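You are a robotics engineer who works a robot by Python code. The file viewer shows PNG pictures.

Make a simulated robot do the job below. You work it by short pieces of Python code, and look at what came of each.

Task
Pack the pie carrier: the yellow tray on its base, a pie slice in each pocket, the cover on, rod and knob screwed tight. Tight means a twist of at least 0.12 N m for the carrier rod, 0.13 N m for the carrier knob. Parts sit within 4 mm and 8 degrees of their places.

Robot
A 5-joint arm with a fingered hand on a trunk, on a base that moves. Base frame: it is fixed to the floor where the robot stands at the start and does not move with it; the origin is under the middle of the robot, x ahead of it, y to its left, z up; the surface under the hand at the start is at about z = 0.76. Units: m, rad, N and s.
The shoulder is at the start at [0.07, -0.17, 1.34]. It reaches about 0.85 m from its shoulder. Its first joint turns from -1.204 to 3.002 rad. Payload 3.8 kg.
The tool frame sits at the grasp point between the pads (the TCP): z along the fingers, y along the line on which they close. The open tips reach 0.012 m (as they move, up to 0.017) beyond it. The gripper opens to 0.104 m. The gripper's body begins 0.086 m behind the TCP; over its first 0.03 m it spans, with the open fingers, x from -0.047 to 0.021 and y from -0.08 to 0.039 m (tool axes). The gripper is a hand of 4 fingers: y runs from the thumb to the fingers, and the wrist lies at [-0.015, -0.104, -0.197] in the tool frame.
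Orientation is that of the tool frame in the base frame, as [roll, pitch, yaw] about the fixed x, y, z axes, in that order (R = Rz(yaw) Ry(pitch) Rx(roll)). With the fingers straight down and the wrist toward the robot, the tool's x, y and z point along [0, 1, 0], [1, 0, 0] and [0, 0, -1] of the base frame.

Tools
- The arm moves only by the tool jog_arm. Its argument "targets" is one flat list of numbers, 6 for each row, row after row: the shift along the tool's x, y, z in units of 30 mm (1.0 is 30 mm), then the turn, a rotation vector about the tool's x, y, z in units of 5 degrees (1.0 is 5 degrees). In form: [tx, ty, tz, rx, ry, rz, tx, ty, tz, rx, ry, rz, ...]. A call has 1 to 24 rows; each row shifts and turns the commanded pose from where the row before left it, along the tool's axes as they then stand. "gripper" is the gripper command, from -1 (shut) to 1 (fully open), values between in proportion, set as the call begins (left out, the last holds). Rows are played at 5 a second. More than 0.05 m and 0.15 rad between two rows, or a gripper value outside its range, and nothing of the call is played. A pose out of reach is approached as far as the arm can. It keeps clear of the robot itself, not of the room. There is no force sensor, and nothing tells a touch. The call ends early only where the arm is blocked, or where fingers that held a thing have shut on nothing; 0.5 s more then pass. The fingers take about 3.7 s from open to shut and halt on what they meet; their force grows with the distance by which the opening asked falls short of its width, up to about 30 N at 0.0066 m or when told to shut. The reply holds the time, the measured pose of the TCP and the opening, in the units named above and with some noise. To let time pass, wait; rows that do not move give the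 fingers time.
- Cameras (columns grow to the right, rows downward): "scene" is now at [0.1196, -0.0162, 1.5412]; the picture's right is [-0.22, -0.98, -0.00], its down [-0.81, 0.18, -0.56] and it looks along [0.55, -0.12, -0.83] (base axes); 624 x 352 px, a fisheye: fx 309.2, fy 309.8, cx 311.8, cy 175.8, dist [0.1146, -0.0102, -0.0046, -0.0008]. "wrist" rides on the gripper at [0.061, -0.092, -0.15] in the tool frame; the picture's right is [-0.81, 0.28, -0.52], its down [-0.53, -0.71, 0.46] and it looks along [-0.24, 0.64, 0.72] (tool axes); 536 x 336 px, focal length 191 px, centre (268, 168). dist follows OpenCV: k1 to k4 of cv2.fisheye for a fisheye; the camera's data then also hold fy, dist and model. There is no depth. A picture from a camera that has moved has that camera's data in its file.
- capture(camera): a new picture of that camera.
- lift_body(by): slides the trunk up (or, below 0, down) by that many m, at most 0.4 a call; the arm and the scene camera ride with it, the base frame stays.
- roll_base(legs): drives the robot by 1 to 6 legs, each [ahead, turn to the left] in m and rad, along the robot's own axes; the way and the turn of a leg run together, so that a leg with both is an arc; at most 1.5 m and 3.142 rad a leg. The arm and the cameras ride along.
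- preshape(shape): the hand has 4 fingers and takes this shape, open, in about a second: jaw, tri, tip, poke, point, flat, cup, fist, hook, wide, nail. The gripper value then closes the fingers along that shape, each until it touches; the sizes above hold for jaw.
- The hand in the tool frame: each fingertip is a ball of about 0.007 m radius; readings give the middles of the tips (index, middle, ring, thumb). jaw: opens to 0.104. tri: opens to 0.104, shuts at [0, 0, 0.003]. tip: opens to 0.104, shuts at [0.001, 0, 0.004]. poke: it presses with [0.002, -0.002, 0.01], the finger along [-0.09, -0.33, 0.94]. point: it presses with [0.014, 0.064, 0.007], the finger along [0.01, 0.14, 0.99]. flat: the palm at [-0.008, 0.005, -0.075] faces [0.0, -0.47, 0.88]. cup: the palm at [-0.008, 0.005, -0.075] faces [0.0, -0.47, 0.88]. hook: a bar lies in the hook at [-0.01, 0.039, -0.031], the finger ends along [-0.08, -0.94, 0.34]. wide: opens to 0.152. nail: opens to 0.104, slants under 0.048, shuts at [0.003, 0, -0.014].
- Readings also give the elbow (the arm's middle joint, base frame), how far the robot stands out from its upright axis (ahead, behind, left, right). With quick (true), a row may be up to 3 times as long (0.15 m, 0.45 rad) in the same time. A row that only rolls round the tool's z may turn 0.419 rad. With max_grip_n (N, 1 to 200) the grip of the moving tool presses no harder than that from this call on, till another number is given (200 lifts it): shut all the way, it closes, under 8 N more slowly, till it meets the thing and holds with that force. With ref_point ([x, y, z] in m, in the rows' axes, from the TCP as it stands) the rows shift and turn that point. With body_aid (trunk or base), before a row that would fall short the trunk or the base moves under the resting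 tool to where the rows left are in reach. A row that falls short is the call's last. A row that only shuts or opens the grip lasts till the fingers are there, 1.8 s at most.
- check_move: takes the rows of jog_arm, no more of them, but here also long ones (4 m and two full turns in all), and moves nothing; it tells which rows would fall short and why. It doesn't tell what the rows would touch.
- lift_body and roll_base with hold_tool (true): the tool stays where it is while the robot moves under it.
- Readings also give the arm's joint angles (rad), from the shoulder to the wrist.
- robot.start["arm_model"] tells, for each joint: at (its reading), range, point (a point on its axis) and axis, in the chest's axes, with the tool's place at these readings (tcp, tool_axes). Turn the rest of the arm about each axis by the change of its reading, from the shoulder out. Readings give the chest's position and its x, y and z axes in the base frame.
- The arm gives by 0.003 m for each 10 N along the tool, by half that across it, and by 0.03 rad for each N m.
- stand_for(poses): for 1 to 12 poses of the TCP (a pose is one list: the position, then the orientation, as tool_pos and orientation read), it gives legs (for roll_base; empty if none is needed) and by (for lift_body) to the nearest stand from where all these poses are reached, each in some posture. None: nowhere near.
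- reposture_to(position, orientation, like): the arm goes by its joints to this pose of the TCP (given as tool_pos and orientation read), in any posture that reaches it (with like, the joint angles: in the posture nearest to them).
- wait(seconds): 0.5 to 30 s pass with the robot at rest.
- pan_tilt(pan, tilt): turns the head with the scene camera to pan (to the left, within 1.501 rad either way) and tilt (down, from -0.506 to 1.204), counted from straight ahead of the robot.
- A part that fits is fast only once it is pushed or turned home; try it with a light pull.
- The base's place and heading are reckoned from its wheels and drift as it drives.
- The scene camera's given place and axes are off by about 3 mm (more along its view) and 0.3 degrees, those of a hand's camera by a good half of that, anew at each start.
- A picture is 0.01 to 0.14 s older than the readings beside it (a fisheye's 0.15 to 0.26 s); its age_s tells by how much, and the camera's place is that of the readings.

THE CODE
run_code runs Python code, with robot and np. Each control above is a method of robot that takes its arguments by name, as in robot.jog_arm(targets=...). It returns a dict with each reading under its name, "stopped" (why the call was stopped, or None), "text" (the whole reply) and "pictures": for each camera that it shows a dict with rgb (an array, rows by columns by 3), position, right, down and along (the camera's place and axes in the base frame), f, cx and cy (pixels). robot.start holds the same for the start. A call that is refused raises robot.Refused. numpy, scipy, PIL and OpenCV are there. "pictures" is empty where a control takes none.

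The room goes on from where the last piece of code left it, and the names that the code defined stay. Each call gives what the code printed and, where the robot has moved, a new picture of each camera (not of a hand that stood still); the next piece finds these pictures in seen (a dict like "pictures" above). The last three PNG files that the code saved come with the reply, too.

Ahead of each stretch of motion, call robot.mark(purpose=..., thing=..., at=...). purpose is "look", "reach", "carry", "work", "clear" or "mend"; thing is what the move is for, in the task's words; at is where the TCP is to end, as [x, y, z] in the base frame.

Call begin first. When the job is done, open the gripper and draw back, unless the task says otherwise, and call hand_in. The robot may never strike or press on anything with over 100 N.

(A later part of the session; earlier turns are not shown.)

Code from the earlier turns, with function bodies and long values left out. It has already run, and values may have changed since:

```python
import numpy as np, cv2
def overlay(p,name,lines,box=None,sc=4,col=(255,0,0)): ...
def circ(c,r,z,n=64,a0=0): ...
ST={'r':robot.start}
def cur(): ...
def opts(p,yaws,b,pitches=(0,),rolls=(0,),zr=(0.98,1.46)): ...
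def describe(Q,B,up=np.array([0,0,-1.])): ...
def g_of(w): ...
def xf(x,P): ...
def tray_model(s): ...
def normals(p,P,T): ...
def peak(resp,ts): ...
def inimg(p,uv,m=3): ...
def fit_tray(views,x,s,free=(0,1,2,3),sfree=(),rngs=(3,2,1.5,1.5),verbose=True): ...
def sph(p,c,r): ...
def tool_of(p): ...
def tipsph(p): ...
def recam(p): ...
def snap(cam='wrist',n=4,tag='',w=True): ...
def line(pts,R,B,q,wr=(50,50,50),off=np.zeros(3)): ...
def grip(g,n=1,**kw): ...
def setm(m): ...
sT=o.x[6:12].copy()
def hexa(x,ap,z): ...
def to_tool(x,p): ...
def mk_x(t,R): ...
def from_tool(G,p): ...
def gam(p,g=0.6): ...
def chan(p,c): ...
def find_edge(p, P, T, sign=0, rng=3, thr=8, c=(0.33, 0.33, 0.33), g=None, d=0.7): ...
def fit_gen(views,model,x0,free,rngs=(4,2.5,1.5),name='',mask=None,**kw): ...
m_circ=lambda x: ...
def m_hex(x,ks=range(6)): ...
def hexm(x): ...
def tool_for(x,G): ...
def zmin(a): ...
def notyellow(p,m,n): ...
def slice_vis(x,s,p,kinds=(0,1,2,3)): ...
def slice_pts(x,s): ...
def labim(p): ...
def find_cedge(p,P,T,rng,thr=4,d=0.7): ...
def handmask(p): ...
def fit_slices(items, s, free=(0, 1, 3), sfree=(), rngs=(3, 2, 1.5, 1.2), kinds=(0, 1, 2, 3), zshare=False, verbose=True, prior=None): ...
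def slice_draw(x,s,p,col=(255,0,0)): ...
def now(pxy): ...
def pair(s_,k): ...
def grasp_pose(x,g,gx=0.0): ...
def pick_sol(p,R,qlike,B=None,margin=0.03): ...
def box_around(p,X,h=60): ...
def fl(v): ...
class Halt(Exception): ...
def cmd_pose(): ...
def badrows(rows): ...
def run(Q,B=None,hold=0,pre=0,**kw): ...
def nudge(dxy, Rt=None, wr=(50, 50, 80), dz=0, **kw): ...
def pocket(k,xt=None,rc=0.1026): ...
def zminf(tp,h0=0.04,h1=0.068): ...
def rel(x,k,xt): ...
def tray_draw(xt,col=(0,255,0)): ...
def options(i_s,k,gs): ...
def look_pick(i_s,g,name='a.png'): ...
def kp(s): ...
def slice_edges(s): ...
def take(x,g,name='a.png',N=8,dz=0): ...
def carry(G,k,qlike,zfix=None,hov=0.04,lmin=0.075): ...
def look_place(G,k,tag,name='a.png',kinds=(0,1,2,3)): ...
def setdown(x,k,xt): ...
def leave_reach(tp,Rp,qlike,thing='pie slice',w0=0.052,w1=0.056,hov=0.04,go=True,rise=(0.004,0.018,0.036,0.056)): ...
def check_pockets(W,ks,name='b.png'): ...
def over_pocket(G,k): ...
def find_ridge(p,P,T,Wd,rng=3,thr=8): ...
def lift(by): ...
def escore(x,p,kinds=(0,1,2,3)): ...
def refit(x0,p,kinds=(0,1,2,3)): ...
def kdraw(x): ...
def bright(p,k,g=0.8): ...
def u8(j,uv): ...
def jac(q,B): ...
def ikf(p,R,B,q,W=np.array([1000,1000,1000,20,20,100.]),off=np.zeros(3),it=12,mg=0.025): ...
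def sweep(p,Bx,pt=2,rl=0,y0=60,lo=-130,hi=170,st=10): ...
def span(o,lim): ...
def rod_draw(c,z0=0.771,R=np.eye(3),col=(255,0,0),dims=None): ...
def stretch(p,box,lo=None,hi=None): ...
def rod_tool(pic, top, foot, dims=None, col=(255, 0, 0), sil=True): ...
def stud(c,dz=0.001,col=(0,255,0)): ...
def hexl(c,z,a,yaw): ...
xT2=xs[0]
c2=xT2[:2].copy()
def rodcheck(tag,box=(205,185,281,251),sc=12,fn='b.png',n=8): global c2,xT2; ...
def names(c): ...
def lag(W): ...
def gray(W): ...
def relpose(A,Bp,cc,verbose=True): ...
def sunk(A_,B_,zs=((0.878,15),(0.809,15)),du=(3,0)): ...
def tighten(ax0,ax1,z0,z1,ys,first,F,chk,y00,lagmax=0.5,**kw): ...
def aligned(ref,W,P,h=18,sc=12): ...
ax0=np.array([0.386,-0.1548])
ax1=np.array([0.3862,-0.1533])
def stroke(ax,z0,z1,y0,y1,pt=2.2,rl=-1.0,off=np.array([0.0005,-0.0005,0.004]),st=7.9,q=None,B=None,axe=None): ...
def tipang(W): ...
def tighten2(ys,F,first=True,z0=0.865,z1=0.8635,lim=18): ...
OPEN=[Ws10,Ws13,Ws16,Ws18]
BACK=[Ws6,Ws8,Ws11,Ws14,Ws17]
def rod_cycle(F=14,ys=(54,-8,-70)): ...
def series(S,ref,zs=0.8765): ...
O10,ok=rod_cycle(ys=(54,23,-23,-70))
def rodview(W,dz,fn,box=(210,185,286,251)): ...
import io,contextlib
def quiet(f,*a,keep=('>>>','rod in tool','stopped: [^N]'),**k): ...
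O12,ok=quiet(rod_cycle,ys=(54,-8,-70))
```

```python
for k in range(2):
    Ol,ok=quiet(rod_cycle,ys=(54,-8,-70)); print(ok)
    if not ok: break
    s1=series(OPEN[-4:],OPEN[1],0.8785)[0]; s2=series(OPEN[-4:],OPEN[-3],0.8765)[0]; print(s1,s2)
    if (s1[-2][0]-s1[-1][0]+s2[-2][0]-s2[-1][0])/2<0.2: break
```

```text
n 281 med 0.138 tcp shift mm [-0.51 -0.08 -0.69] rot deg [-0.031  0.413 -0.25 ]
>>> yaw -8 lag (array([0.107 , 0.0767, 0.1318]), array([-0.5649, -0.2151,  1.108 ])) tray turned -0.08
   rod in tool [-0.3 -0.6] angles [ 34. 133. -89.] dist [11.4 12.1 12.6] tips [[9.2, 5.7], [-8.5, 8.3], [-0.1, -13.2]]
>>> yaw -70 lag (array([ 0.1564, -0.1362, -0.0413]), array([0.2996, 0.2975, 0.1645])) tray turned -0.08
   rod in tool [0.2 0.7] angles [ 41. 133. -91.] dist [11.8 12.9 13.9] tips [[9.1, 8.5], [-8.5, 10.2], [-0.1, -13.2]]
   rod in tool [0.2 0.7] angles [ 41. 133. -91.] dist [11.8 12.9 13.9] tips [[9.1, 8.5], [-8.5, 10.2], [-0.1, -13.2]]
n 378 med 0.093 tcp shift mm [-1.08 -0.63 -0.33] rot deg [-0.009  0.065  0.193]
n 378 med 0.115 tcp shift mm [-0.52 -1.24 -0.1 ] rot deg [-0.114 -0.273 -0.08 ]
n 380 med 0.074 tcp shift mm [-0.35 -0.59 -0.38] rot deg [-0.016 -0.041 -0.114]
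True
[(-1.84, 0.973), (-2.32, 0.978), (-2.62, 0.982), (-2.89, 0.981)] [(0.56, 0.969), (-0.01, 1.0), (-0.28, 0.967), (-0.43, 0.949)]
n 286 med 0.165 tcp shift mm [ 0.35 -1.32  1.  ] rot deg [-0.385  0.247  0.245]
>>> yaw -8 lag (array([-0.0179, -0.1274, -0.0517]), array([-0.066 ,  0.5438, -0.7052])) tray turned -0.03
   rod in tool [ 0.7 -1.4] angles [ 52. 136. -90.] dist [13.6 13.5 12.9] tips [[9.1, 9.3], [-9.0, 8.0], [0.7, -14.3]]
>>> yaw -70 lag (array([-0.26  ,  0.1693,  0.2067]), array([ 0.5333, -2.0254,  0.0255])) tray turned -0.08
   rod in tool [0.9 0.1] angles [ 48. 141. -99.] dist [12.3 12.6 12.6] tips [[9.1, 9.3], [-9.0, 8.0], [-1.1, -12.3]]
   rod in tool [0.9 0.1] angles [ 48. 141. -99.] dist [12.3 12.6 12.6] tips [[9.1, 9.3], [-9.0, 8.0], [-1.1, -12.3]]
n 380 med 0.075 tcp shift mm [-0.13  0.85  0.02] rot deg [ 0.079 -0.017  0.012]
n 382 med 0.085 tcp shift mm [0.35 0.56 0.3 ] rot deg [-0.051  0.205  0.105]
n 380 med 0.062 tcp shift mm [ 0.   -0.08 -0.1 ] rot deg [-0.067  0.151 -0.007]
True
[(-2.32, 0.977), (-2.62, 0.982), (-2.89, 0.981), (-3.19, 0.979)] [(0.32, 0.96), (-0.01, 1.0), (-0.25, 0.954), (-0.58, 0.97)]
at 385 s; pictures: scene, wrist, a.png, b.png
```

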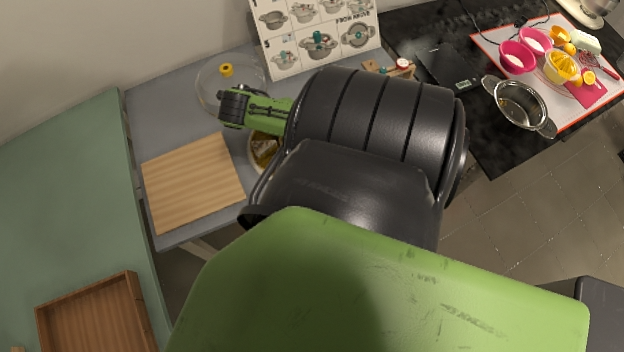

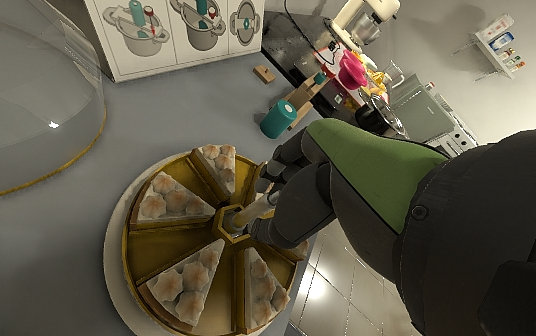

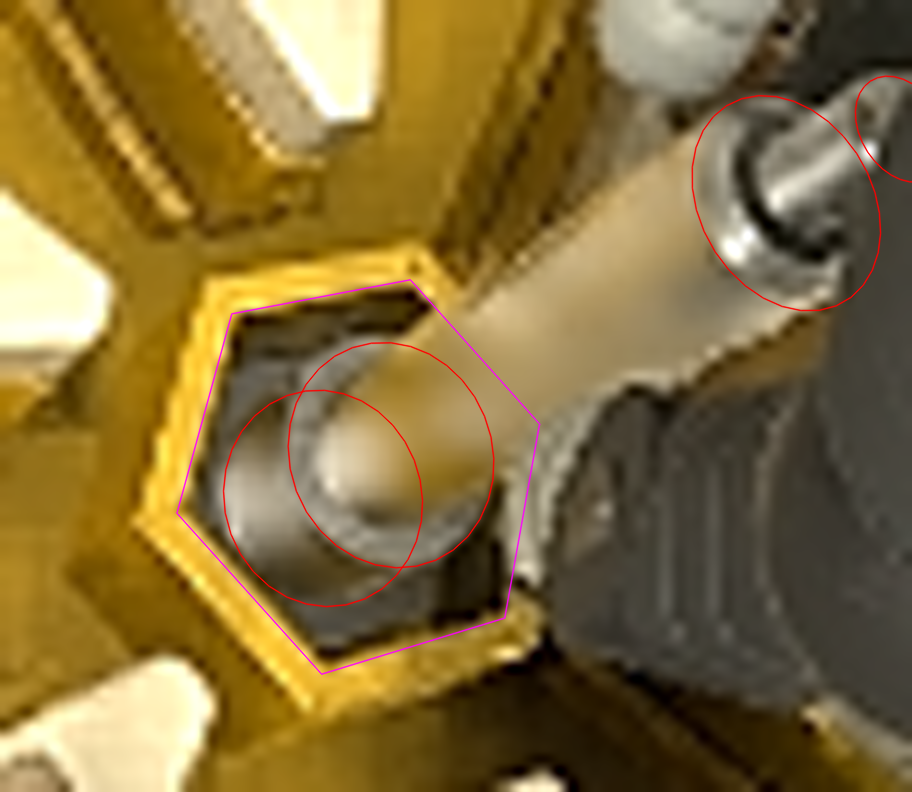

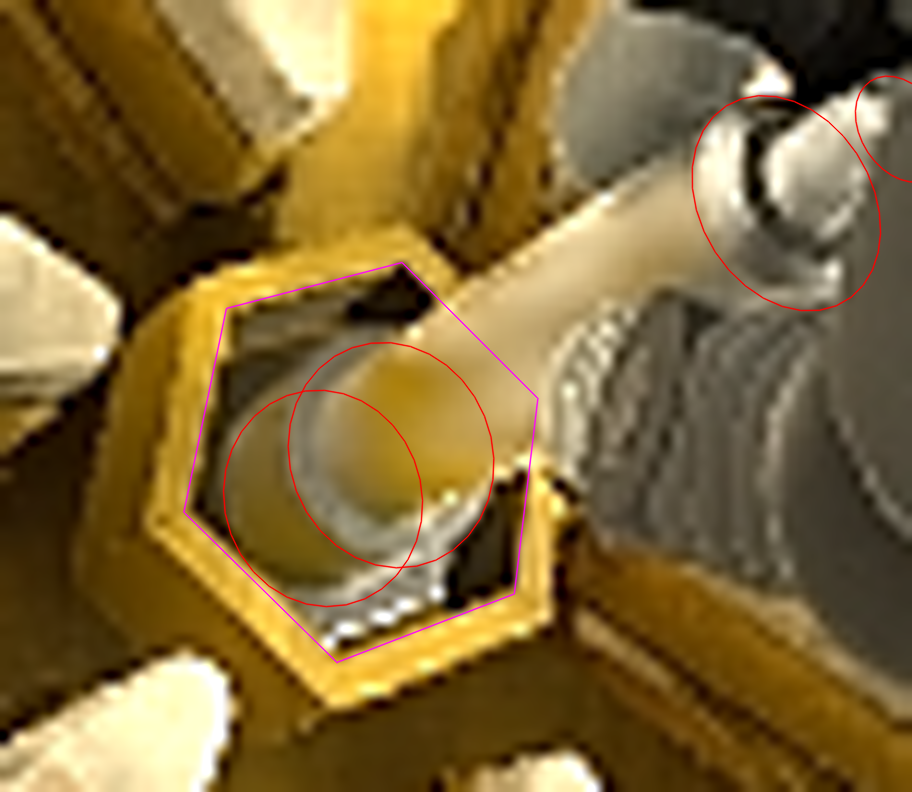

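```python
for k in range(2):
    Ol,ok=quiet(rod_cycle,ys=(54,-8,-70)); print(ok)
    if not ok: break
    s1=series(OPEN[-4:],OPEN[6],0.877)[0]; s2=series(OPEN[-4:],OPEN[-3],0.8755)[0]; print(s1,s2)
    if (s1[-2][0]-s1[-1][0]+s2[-2][0]-s2[-1][0])/2<0.2: break
```

```text
n 260 med 0.137 tcp shift mm [ 0.07  0.33 -0.43] rot deg [ 0.22  -0.063  0.099]
>>> yaw -8 lag (array([ 0.1521, -0.0841, -0.2249]), array([ 0.3049,  0.3633, -0.4004])) tray turned -0.07
   rod in tool [-0.4 -0.8] angles [ 39. 131. -88.] dist [12.3 13.1 12.2] tips [[9.1, 7.0], [-9.1, 9.0], [-0.1, -13.0]]
>>> yaw -70 lag (array([-0.0545,  0.0817, -0.1386]), array([ 0.9768, -0.963 ,  0.4315])) tray turned -0.05
   rod in tool [-0.3 -0.1] angles [ 47. 134. -89.] dist [12.1 12.7 12.9] tips [[8.0, 8.7], [-9.1, 9.0], [-0.1, -13.0]]
   rod in tool [-0.3 -0.1] angles [ 47. 134. -89.] dist [12.1 12.7 12.9] tips [[8.0, 8.7], [-9.1, 9.0], [-0.1, -13.0]]
n 379 med 0.103 tcp shift mm [-1.55  0.08 -1.31] rot deg [0.098 0.129 0.219]
n 379 med 0.074 tcp shift mm [-0.17 -0.23 -0.85] rot deg [ 0.043 -0.076 -0.148]
n 380 med 0.073 tcp shift mm [-0.1  -0.32 -0.91] rot deg [-0.019  0.096 -0.156]
True
[(-0.97, 0.981), (-1.21, 0.963), (-1.57, 0.963), (-1.93, 0.964)] [(0.32, 0.972), (-0.01, 1.0), (-0.28, 0.975), (-0.73, 0.98)]
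n 322 med 0.173 tcp shift mm [-0.78  0.47  0.27] rot deg [-0.244 -0.104 -0.244]
>>> yaw -8 lag (array([0.149 , 0.0997, 0.0791]), array([0.3049, 0.6082, 0.1997])) tray turned -0.05
   rod in tool [-0.2 -1.3] angles [ 44. 134. -89.] dist [13.6 13.6 12.6] tips [[9.5, 8.2], [-9.7, 8.5], [0.1, -13.9]]
>>> yaw -70 lag (array([ 0.1073, -0.0015,  0.2039]), array([ 0.4372, -0.044 ,  0.7821])) tray turned -0.06
   rod in tool [-0.8  0.8] angles [ 34. 136. -98.] dist [11.2 13.1 12.5] tips [[8.5, 7.0], [-10.2, 9.9], [-2.6, -11.6]]
   rod in tool [-0.8  0.8] angles [ 34. 136. -98.] dist [11.2 13.1 12.5] tips [[8.5, 7.0], [-10.2, 9.9], [-2.6, -11.6]]
n 383 med 0.085 tcp shift mm [-1.46 -0.14 -0.12] rot deg [0.02  0.041 0.016]
n 383 med 0.079 tcp shift mm [0.12 0.77 0.99] rot deg [ 0.161 -0.016  0.17 ]
n 380 med 0.064 tcp shift mm [0.04 0.43 0.09] rot deg [0.146 0.079 0.009]
True
[(-1.18, 0.963), (-1.57, 0.963), (-1.93, 0.964), (-2.05, 0.963)] [(0.38, 0.973), (-0.01, 1.0), (-0.4, 0.993), (-0.46, 0.981)]
at 408 s; pictures: scene, wrist, a.png, b.png
```

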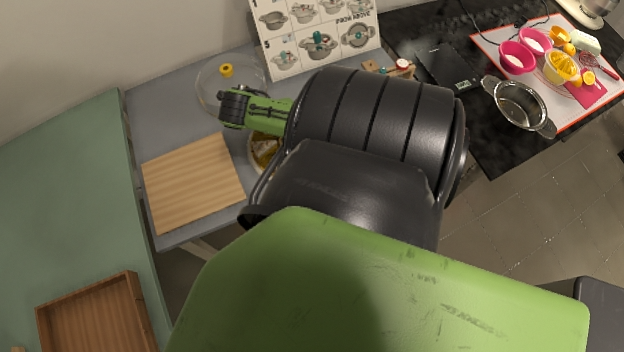

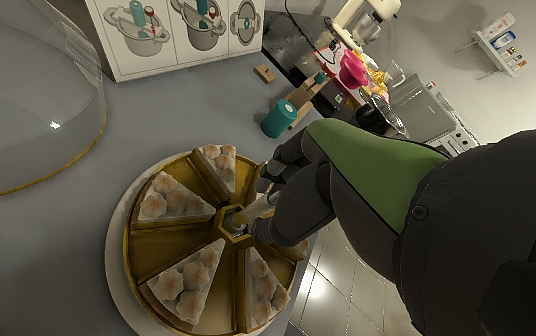

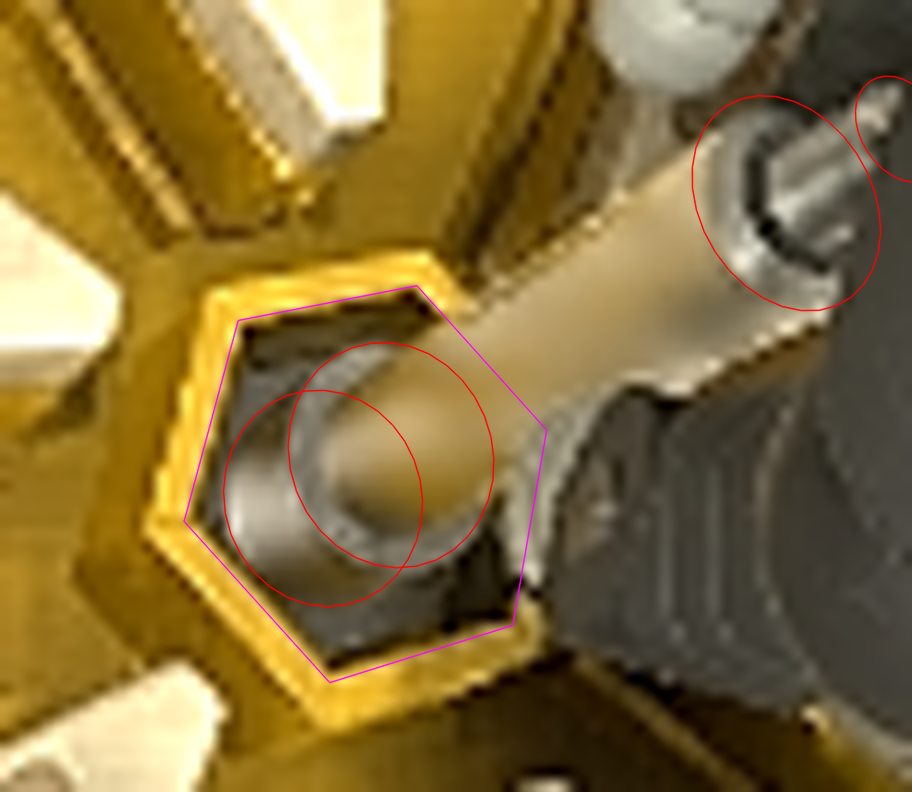

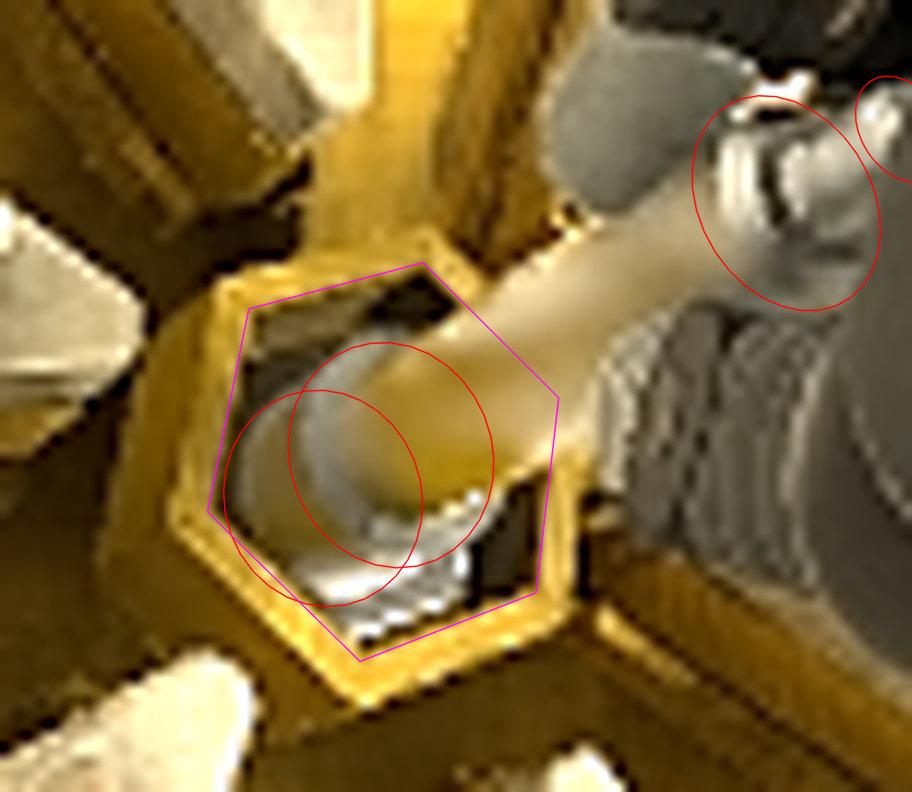

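```python
Q,E=stroke(ax1,0.8635,0.864,-70,54,axe=ax0)
quiet(run,Q[1:])
W=quiet(rodcheck,'rod open back',fn='a.png'); BACK.append(W); tipang(W)
grip(-1,1,max_grip_n=18)
Wc=quiet(rodcheck,'closed',fn='a.png'); tipang(Wc); relpose(W,Wc,c2)
O17=quiet(tighten2,[54,38,22,-2,-26],18,first=False,z0=0.864,z1=0.8635,lim=22)
```

```text
rod in tool [ 0.3 -0.9] angles [ 67. 114. -95.] dist [22.3 23.3 18.8] tips [[8.9, 19.6], [-9.2, 20.3], [-1.3, -19.7]]
t 414.4 stopped: None | pos [0.385, -0.1556, 0.8632] ypr [53.74  2.61 -0.92] w 0.0097 q [-0.89   1.236  1.759 -0.155  1.173] B [-0.1491 -0.0963  0.8713  1.3652]
  tips [[0.0092, 0.0092, 0.0022], [-0.0091, 0.0085, 0.0025], [-0.025, -0.0053, -0.0636], [0.0002, -0.0119, 0.0026]]
   rod in tool [ 0.1 -0.9] angles [ 53. 135. -90.] dist [12.5 13.2 11. ] tips [[7.7, 9.0], [-9.1, 8.5], [0.2, -11.9]]
n 296 med 0.106 tcp shift mm [-0.27  0.08 -0.18] rot deg [-0.009  0.01   0.001]
>>> yaw 38 lag (array([-0.1504,  0.0217,  0.2407]), array([ 0.0309, -1.8123, -0.4288])) tray turned -0.06
   rod in tool [ 1.  -0.8] angles [  47.  138. -102.] dist [12.6 13.3 12.3] tips [[9.6, 8.3], [-8.9, 8.1], [-1.6, -12.9]]
>>> yaw 22 lag (array([-0.0864,  0.1866,  0.3379]), array([0.9231, 0.2898, 0.8546])) tray turned 0.13
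   rod in tool [ 0.9 -1.9] angles [  50.  128. -107.] dist [12.8 13.6 11.4] tips [[9.1, 8.0], [-7.4, 8.9], [-2.5, -12.8]]
>>> yaw -2 lag (array([-0.0072, -0.1953, -0.0861]), array([-0.3361, -2.4843, -0.9814])) tray turned -0.11
   rod in tool [ 2.4 -0.1] angles [  52.  156. -110.] dist [13.1 13.8 12.8] tips [[10.5, 10.2], [-10.2, 5.5], [-1.9, -12.2]]
at 420 s; pictures: scene, wrist, a.png, b.png
```

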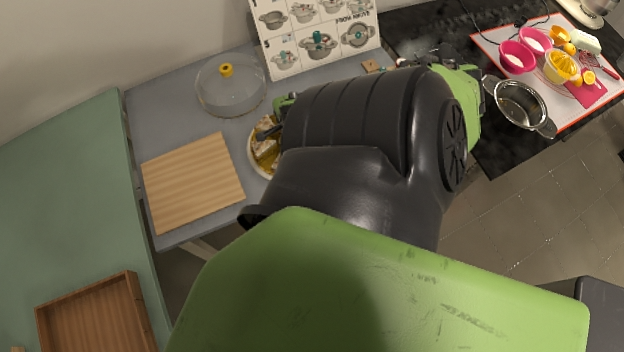

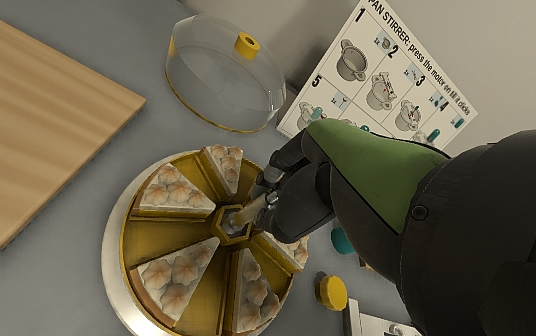

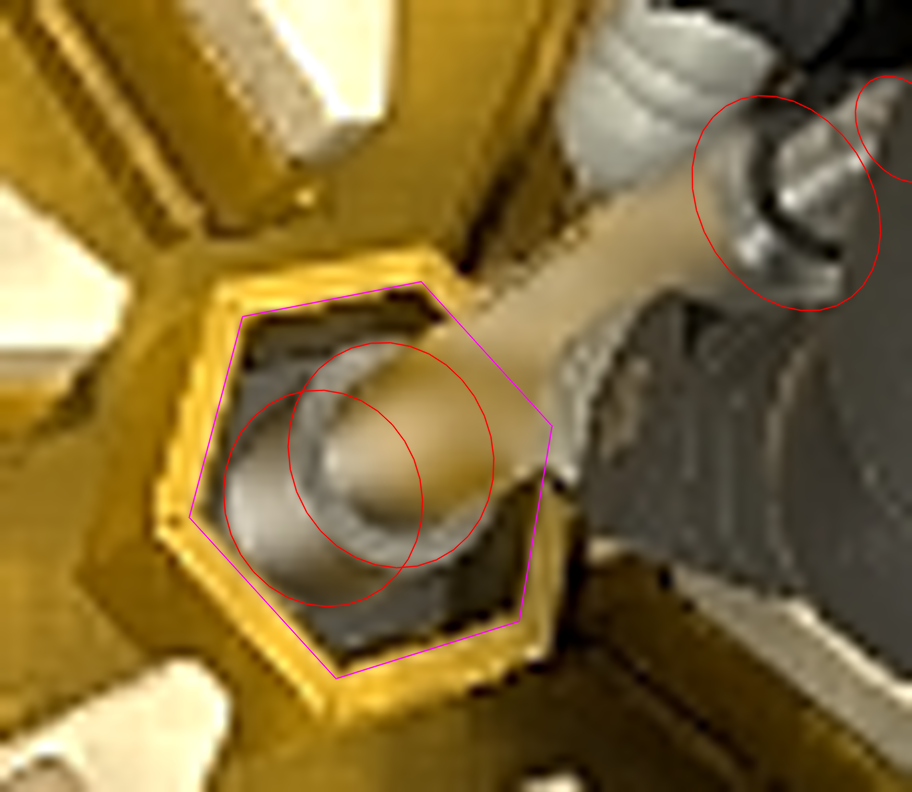

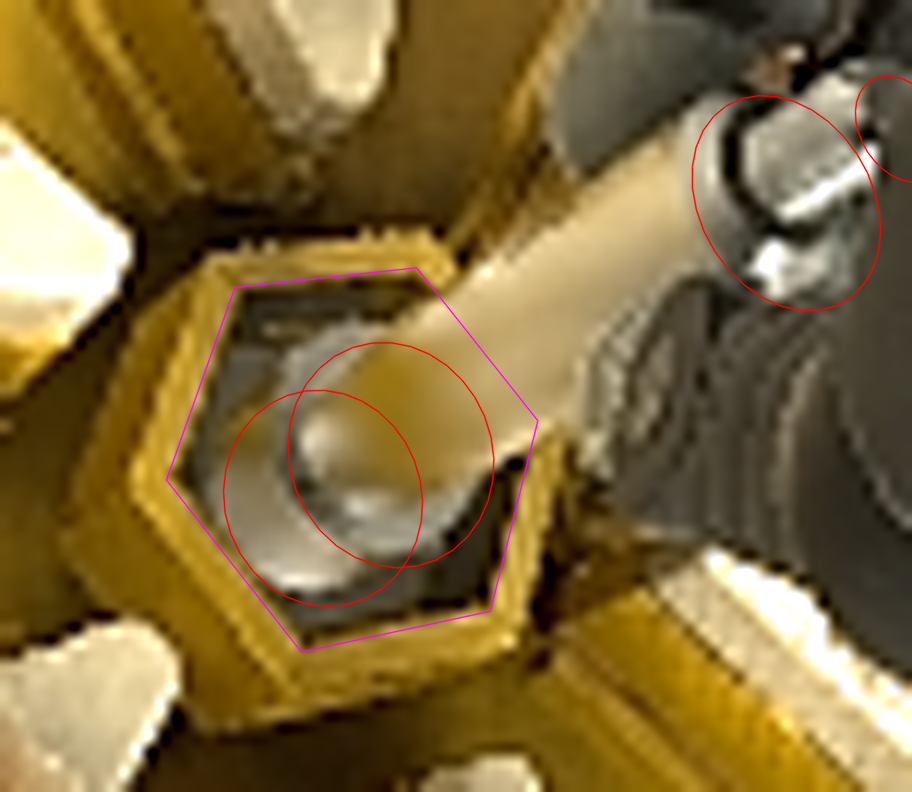

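```python
c2r=fit_tray([BACK[-3]],xT2,sT,free=(0,1,2,3))[0][:2]
allr=[]
for k in (-1,-2,-3,-4,-5,-6):
    c2r=quiet(fit_tray,[BACK[k]],xT2,sT,free=(0,1,2,3))[0]; zs=0.8745+(c2r[2]-0.802); c2r=c2r[:2]
    s=np.array(series(BACK[-7:],BACK[k],zs)[0])[:,0]; allr.append(s-s.mean())
print(np.round(allr,2)); print('BACK',np.round(np.diff(np.mean(allr,0)),2))
allr=[]
for k in (-1,-2,-3,-4,-5,-6):
    c2r=quiet(fit_tray,[OPEN[k]],xT2,sT,free=(0,1,2,3))[0]; zs=0.8755+(c2r[2]-0.802); c2r=c2r[:2]
    s=np.array(series(OPEN[-7:],OPEN[k],zs)[0])[:,0]; allr.append(s-s.mean())
print(np.round(allr,2)); print('OPEN',np.round(np.diff(np.mean(allr,0)),2))
```

```text
tray [ 0.3856 -0.1556  0.8023] yaw,tilt [-25.83   0.     0.  ] n 94 med 0.114 
[[ 0.89  0.62  0.26  0.08 -0.37 -0.67 -0.79]
 [ 0.9   0.63  0.24  0.06 -0.36 -0.72 -0.75]
 [ 0.87  0.72  0.12  0.09 -0.36 -0.69 -0.78]
 [ 0.99  0.69  0.21  0.03 -0.39 -0.75 -0.78]
 [ 0.88  0.61  0.13  0.22 -0.26 -0.71 -0.86]
 [ 0.88  0.61  0.25  0.13 -0.35 -0.77 -0.77]]
BACK [-0.25 -0.45 -0.1  -0.45 -0.37 -0.07]
[[ 1.09  0.49  0.25  0.01 -0.38 -0.68 -0.8 ]
 [ 1.06  0.52  0.28  0.04 -0.35 -0.74 -0.83]
 [ 1.09  0.49  0.28  0.01 -0.35 -0.74 -0.8 ]
 [ 1.06  0.55  0.28  0.01 -0.32 -0.77 -0.8 ]
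 [ 1.07  0.53  0.26 -0.04 -0.31 -0.7  -0.79]
 [ 1.05  0.48  0.27  0.06 -0.3  -0.75 -0.81]]
OPEN [-0.56 -0.24 -0.26 -0.35 -0.4  -0.07]
at 420 s; pictures: none, as the robot has not moved
```

```python
grip(g_of(0.020),1)
Wo=quiet(rodcheck,'open',fn='a.png'); relpose(O17[-1],Wo,c2); tipang(Wo)
grip(-1,1,max_grip_n=30)
Wc=quiet(rodcheck,'closed',fn='a.png'); tipang(Wc); relpose(Wo,Wc,c2)
sa,sb=56/124,80/124
Q,E=stroke(ax0+(ax1-ax0)*sa+[0,0.001],0.8638,0.8637,-2,-25.5,axe=ax0+(ax1-ax0)*sb+[0,0.001])
run(Q[1:]); print(ST['r']['fingertips'],ST['r']['joint angles'],ST['r']['pictures'].keys())
Wt1=snap(n=2,tag='twist early'); Wt2=quiet(rodcheck,'twisted'); tipang(Wt1); tipang(Wt2); relpose(Wt1,Wt2,c2); print(lag(Wt2))
```

```text
t 421.0 stopped: None | pos [0.3869, -0.1532, 0.8648] ypr [-2.08  2.1  -0.86] w 0.0198 q [-0.621  0.888  1.974 -1.114  1.529] B [-0.1516 -0.0954  0.8716  1.3649]
  tips [[0.0086, 0.0163, 0.0034], [-0.0072, 0.0167, 0.0035], [-0.0252, -0.0061, -0.0561], [0.0005, -0.017, 0.003]]
n 197 med 0.087 tcp shift mm [0.76 1.88 0.86] rot deg [ 0.114 -0.155  0.081]
   rod in tool [ 0.5 -1. ] angles [ 65. 114. -90.] dist [19.1 19.3 16. ] tips [[8.6, 16.3], [-7.2, 16.7], [0.5, -17.0]]
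t 423.0 stopped: None | pos [0.3857, -0.1544, 0.8642] ypr [-2.13  2.1  -0.97] w 0.0076 q [-0.621  0.887  1.974 -1.114  1.527] B [-0.1521 -0.0951  0.8713  1.3649]
  tips [[0.009, 0.0083, 0.0025], [-0.0127, 0.0053, 0.0016], [-0.0247, -0.0068, -0.0612], [-0.0006, -0.0124, 0.0015]]
   rod in tool [1.9 0.9] angles [ 55. 176. -88.] dist [12.2 11.2 11.9] tips [[8.8, 10.9], [-9.3, 1.6], [2.4, -11.0]]
n 207 med 0.098 tcp shift mm [-2.13 -1.26 -0.34] rot deg [ 0.007  0.11  -0.145]
t 424.8 stopped: None | pos [0.3826, -0.1552, 0.8645] ypr [-25.3    0.84  -1.09] w 0.0052 q [-0.447  0.744  1.953 -1.466  1.653] B [-0.1508 -0.0954  0.8715  1.3636]
  err mm [-3.7 -1.8  0.8] deg [-0.11  0.21  0.2 ]
[[0.0091, 0.0099, 0.0033], [-0.0107, 0.0051, 0.0005], [-0.0247, -0.0037, -0.0653], [-0.0044, -0.0104, 0.0022]] [-0.447, 0.744, 0.0, 1.953, 0.0, -1.466, 1.653] dict_keys([])
   rod in tool [1.2 1.4] angles [  47.  163. -111.] dist [11.6 12.5 13. ] tips [[9.1, 9.9], [-10.7, 5.1], [-3.5, -10.7]]
   rod in tool [1.3 1.4] angles [  47.  163. -107.] dist [11.5 12.6 11.6] tips [[9.1, 9.9], [-10.7, 5.1], [-2.1, -9.7]]
n 289 med 0.023 tcp shift mm [-0.06 -0.07  0.05] rot deg [-0.009 -0.005  0.02 ]
(array([-0.1097,  0.0355,  0.3749]), array([-3.4173, -2.4223,  0.851 ]))
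at 426 s; pictures: scene, wrist, a.png, b.png
```

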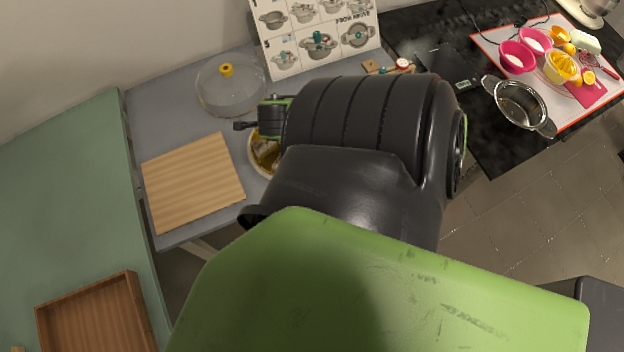

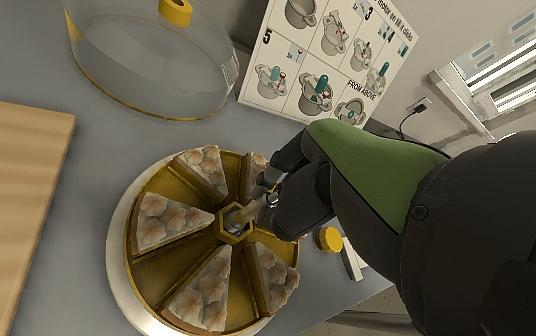

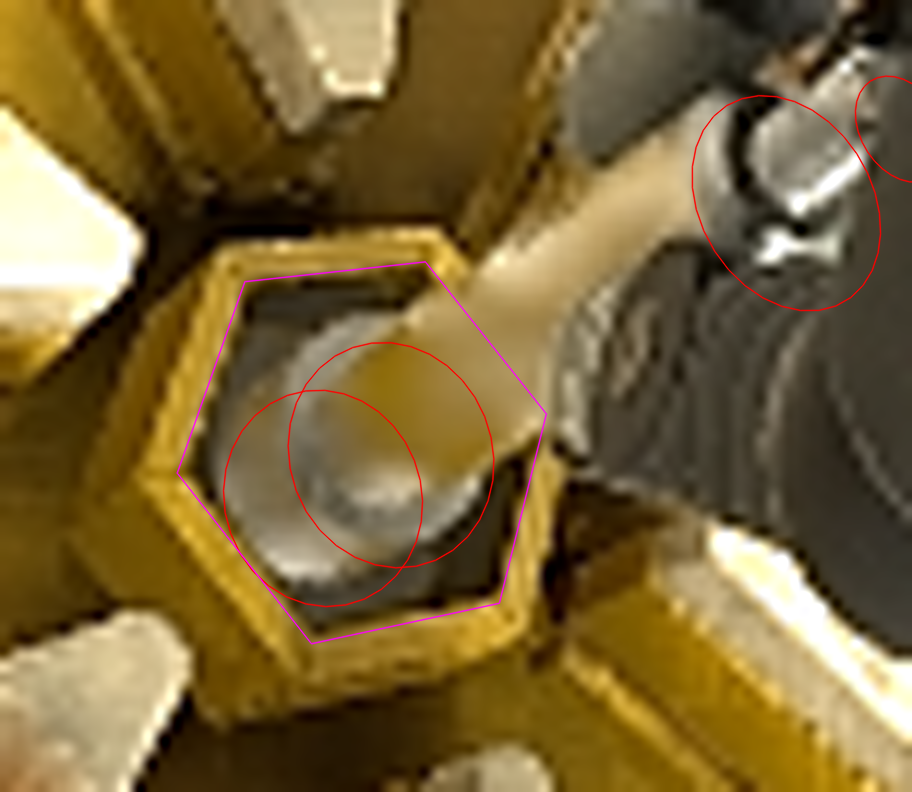

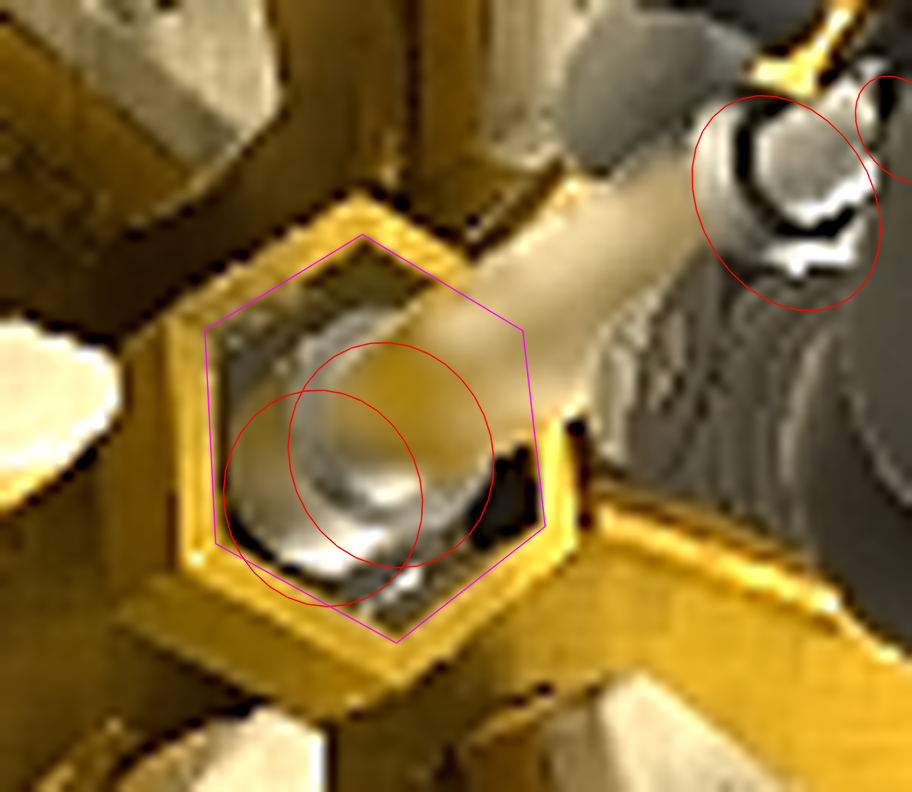

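```python
grip(g_of(0.027),1)
xT2[:2]=[0.386,-0.1545]; xT2[2]=0.802
Wo2=rodcheck('open',fn='a.png'); relpose(Wt2,Wo2,c2); tipang(Wo2); print(lag(Wo2))
c2r=quiet(fit_tray,[O10[1]],xT2,sT,free=(0,1,2,3))[0]; zs=0.8765+(c2r[2]-0.802); c2r=c2r[:2]
print(series([Wo2],O10[1],zs)[0])
```

```text
t 427.2 stopped: None | pos [0.3865, -0.1527, 0.8646] ypr [-25.36   0.89  -0.92] w 0.0268 q [-0.442  0.742  1.951 -1.464  1.655] B [-0.15   -0.096   0.8716  1.3641]
  tips [[0.0088, 0.0209, 0.0036], [-0.0096, 0.0204, 0.0043], [-0.0243, -0.0067, -0.0561], [0.0008, -0.0221, 0.003]]
tray [ 0.3864 -0.1547  0.8023] yaw,tilt [-25.73   0.     0.  ] n 56 med 0.121 
foot-hub [ -1.8411   2.9451 -11.7621] top-hub [-0.137   2.2308 62.2838] yaw [-25.3561   0.8933  -0.9168]
n 295 med 0.168 tcp shift mm [ 1.7   1.75 -0.29] rot deg [ 0.259 -0.054 -0.088]
   rod in tool [-1.4  0.7] angles [ 63. 113. -85.] dist [22.6 21.3 22.9] tips [[8.8, 20.9], [-9.6, 20.4], [0.8, -22.1]]
(array([0.0474, 0.0774, 0.144 ]), array([0.1067, 0.1653, 0.4109]))
[(-3.19, 0.815)]
at 428 s; pictures: scene, wrist, a.png
```

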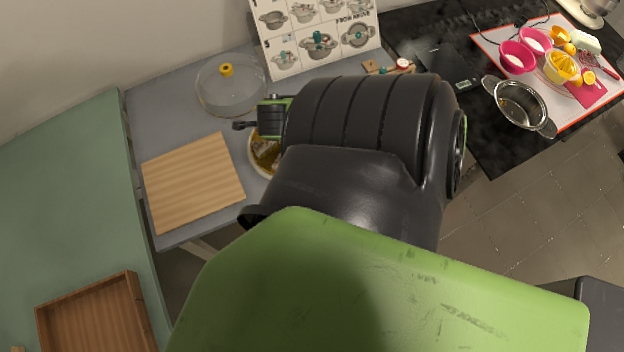

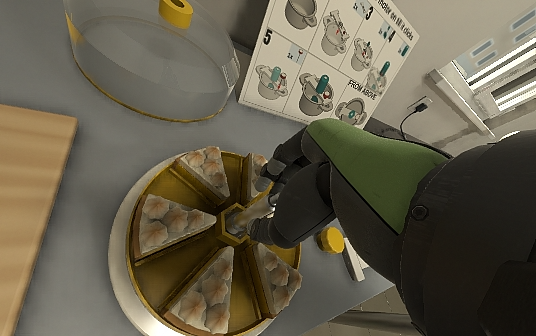

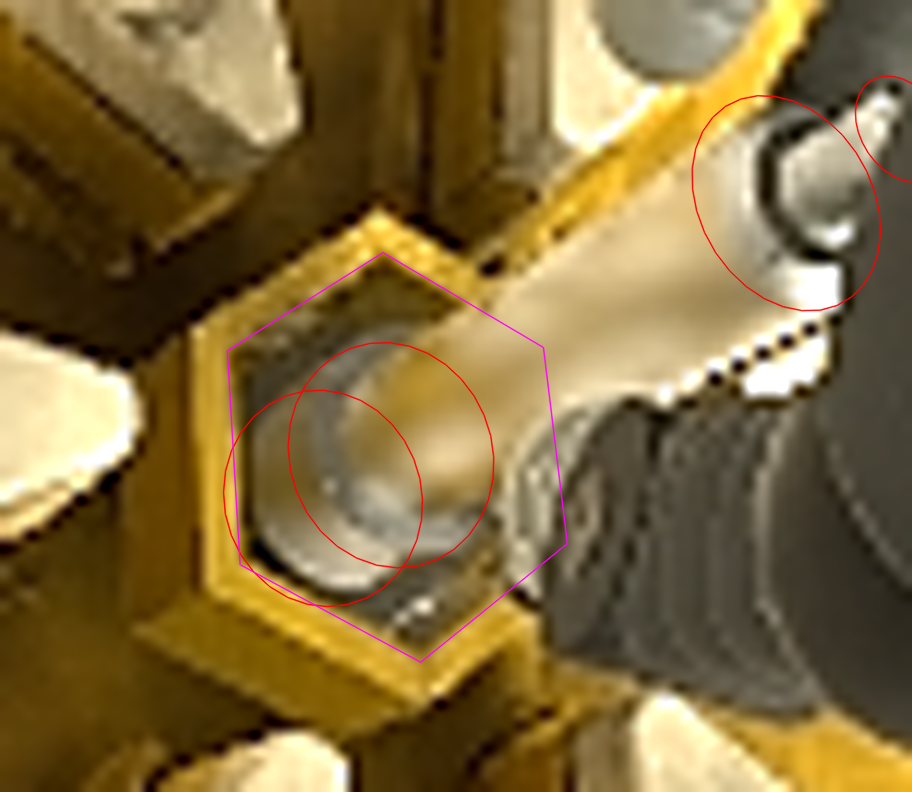

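```python
sa=79.5/124
Q,E=stroke(ax0+(ax1-ax0)*sa,0.8637,0.8635,-25.5,-70,axe=ax1)
run(Q[1:],pre=1,gripper=-1,max_grip_n=22); print(ST['r']['fingertips'])
Wt3=quiet(rodcheck,'twisted'); tipang(Wt3); print(lag(Wt3))
grip(g_of(0.030),1)
W=snap(n=8,tag='open at -70'); relpose(Wt3,W,c2); OPEN.append(W)
allr=[]
for k in (-1,-2,-3,-4,-5):
    c2r=quiet(fit_tray,[OPEN[k]],xT2,sT,free=(0,1,2,3))[0]; zs=0.8755+(c2r[2]-0.802); c2r=c2r[:2]
    s=np.array(series(OPEN[-7:],OPEN[k],zs)[0])[:,0]; allr.append(s-s.mean())
print(np.round(allr,2)); print('OPEN',np.round(np.diff(np.mean(allr,0)),2))
```

```text
t 429.6 stopped: None | pos [0.3855, -0.1527, 0.8636] ypr [-69.74   1.75  -1.15] w 0.0065 q [-0.133  0.581  1.742 -1.962  2.058] B [-0.1484 -0.0938  0.8716  1.3647]
  err mm [-0.4  1.1  0.1] deg [0.06 0.11 0.26]
[[0.0099, 0.0084, 0.0028], [-0.0106, 0.0104, 0.0037], [-0.0248, -0.0074, -0.0624], [-0.0034, -0.0113, 0.0021]]
   rod in tool [-0.6  1.9] angles [  38.  140. -101.] dist [12.  13.2 12.8] tips [[8.8, 9.3], [-10.6, 10.4], [-2.9, -10.7]]
(array([ 0.038 , -0.0064, -0.1441]), array([-0.331 ,  1.2774,  0.2272]))
t 431.4 stopped: None | pos [0.386, -0.1539, 0.8644] ypr [-70.14   1.92  -1.03] w 0.0306 q [-0.133  0.583  1.742 -1.965  2.059] B [-0.1497 -0.095   0.8711  1.3646]
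  tips [[0.0094, 0.022, 0.0046], [-0.0093, 0.0224, 0.0041], [-0.0251, -0.007, -0.0558], [-0.001, -0.0239, 0.0032]]
n 381 med 0.086 tcp shift mm [-0.48 -1.41  0.75] rot deg [-0.084 -0.059  0.045]
[[ 0.7   0.55  0.31 -0.11 -0.41 -0.44 -0.62]
 [ 0.78  0.54  0.3  -0.09 -0.39 -0.51 -0.63]
 [ 0.8   0.56  0.32 -0.07 -0.46 -0.55 -0.61]
 [ 0.78  0.57  0.3  -0.06 -0.45 -0.51 -0.6 ]
 [ 0.82  0.55  0.28 -0.05 -0.47 -0.53 -0.59]]
OPEN [-0.22 -0.25 -0.38 -0.36 -0.07 -0.1 ]
at 432 s; pictures: scene, wrist, b.png
```

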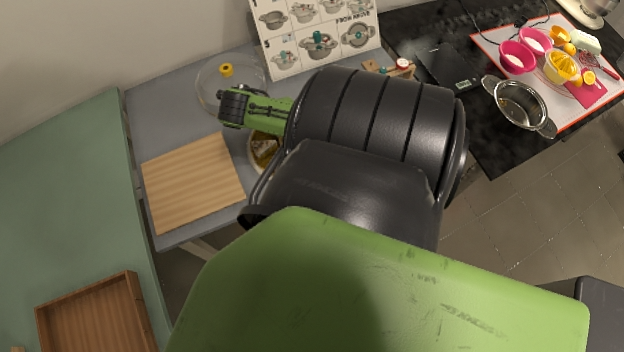

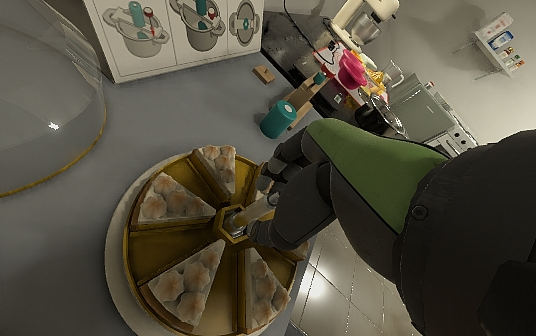

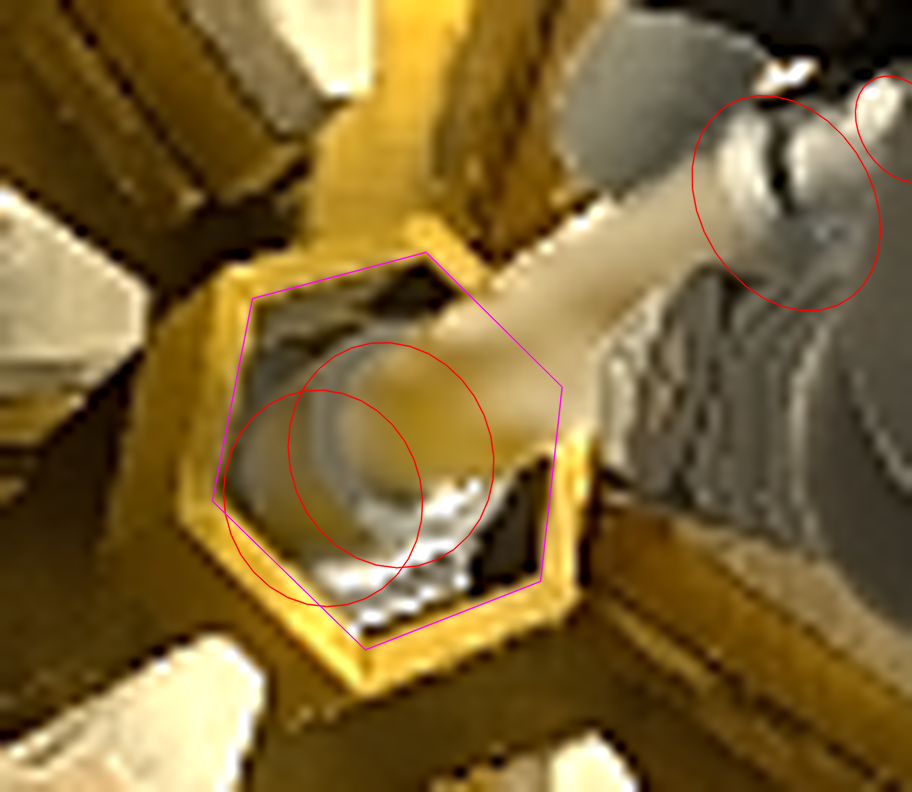

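```python
cc=np.array([0.654,-0.040])
def cover_draw(c,z0=0.760,R=np.eye(3),col=(255,0,0),dims=None):
    dims=dims or CD; o=np.r_[c[:2],z0]
    return [(circ((0,0),rr,hh,48)@R.T+o,col) for rr,hh in dims]
CD=[(0.115,0.0),(0.020,0.1075),(0.0085,0.1075),(0.020,0.0885)]
overlay(Wo,'a.png',cover_draw(cc),(150,5,310,145),6)
overlay(O17[1],'b.png',cover_draw(cc),(190,20,350,160),6)
q,B,p,R=cur()
opts(np.array([0.654,-0.04,0.863]),range(-30,100,10),B[:3],pitches=(2,),rolls=(-1,))
print()
opts(np.array([0.386,-0.154,0.873]),range(30,100,10),B[:3],pitches=(2,),rolls=(-1,))
```

```text
-20 2 -1 [([0.91, 0.75, 1.26, -1.77, 0.7], 1.032), ([0.6, 0.67, 1.08, -1.35, 0.92], 1.232)]
    -10 2 -1 [([0.58, 0.59, 0.73, -0.9, 0.81], 1.344)]
    30 2 -1 [([-1.1, 2.21, 1.17, 0.11, 2.5], 1.175)]
    40 2 -1 [([-0.98, 2.16, 1.14, 0.28, 2.29], 1.135)]
    50 2 -1 [([-0.9, 2.15, 1.06, 0.49, 2.14], 1.092)]
    60 2 -1 [([-0.83, 2.17, 0.93, 0.76, 2.02], 1.031)]

    30 2 -1 [([-0.8, 1.09, 1.87, -0.56, 1.35], 1.379)]
    40 2 -1 [([-0.85, 1.16, 1.83, -0.39, 1.28], 1.378)]
    50 2 -1 [([-0.89, 1.23, 1.79, -0.23, 1.22], 1.374)]
    60 2 -1 [([-0.92, 1.3, 1.74, -0.07, 1.15], 1.368)]
    70 2 -1 [([-0.96, 1.38, 1.7, 0.08, 1.09], 1.361)]
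    80 2 -1 [([-0.99, 1.46, 1.65, 0.23, 1.02], 1.352)]
    90 2 -1 [([-1.02, 1.53, 1.61, 0.37, 0.94], 1.342)]
at 432 s; pictures: a.png, b.png
```

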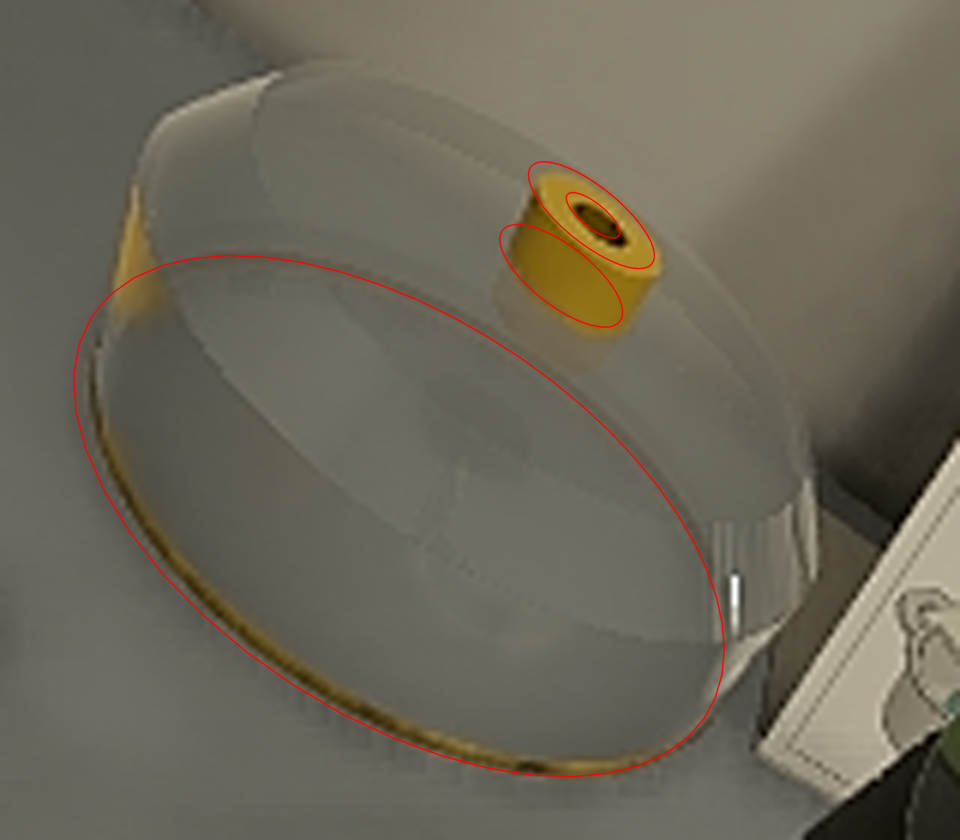

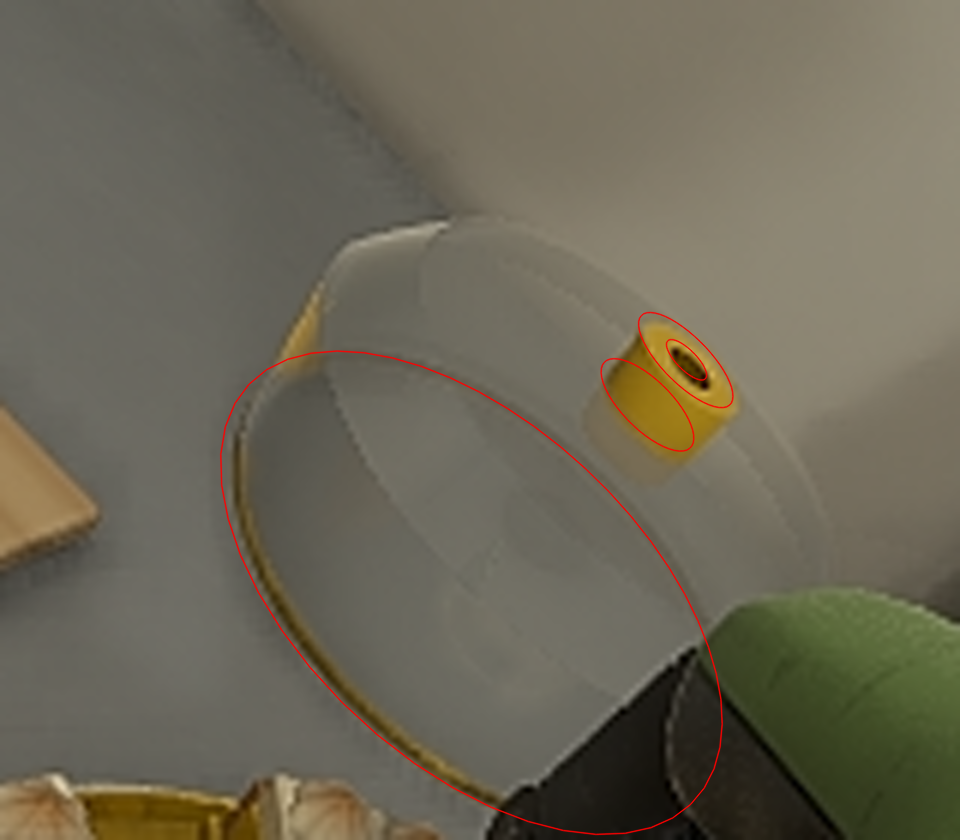

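```python
q,B,p,R=cur()
cc=np.array([0.654,-0.043])
opts(np.array([cc[0],cc[1],0.863]),[-19,-18,-17,-16,-15,-13],B[:3],pitches=(2,),rolls=(-1,))
Qu=[q]; qq_=q
for dz in (0.012,0.025,0.04,0.055):
    qq_,ep,er=ikf(p+[0,0,dz],R,B,qq_,W=np.array([1000,1000,1000,20,20,10.])); Qu.append(qq_)
describe(Qu,B)
```

```text
-19 2 -1 [([0.95, 0.76, 1.26, -1.8, 0.66], 1.009), ([0.58, 0.66, 1.03, -1.28, 0.92], 1.256)]
    -18 2 -1 [([0.98, 0.76, 1.26, -1.81, 0.63], 0.997), ([0.57, 0.65, 1.0, -1.23, 0.91], 1.268)]
    -17 2 -1 [([1.01, 0.76, 1.26, -1.82, 0.6], 0.986), ([0.57, 0.64, 0.97, -1.19, 0.91], 1.28)]
    -16 2 -1 [([0.56, 0.64, 0.94, -1.14, 0.9], 1.291)]
    -15 2 -1 [([0.56, 0.63, 0.9, -1.1, 0.88], 1.302)]
    -13 2 -1 [([0.56, 0.61, 0.83, -1.02, 0.86], 1.321)]
[-0.13  0.58  1.74 -1.96  2.06] tcp [ 0.386 -0.154  0.864] ypr [-70.   2.  -1.] tilt 2 wrist [ 0.34 -0.05  1.06] elbow [ 0.16 -0.28  1.08]
[-0.15  0.6   1.8  -1.98  2.05] tcp [ 0.386 -0.154  0.876] ypr [-68.   2.  -0.] tilt 2 wrist [ 0.33 -0.05  1.07] elbow [ 0.16 -0.28  1.08]
[-0.18  0.63  1.86 -1.98  2.03] tcp [ 0.386 -0.154  0.889] ypr [-65.   3.   1.] tilt 3 wrist [ 0.32 -0.06  1.08] elbow [ 0.16 -0.29  1.09]
[-0.22  0.66  1.94 -1.98  2.01] tcp [ 0.386 -0.154  0.904] ypr [-61.   3.   2.] tilt 4 wrist [ 0.31 -0.06  1.09] elbow [ 0.17 -0.31  1.1 ]
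[-0.25  0.69  2.01 -1.98  2.  ] tcp [ 0.386 -0.154  0.919] ypr [-58.   4.   3.] tilt 5 wrist [ 0.3  -0.07  1.11] elbow [ 0.17 -0.32  1.1 ]
at 432 s; pictures: none, as the robot has not moved
```

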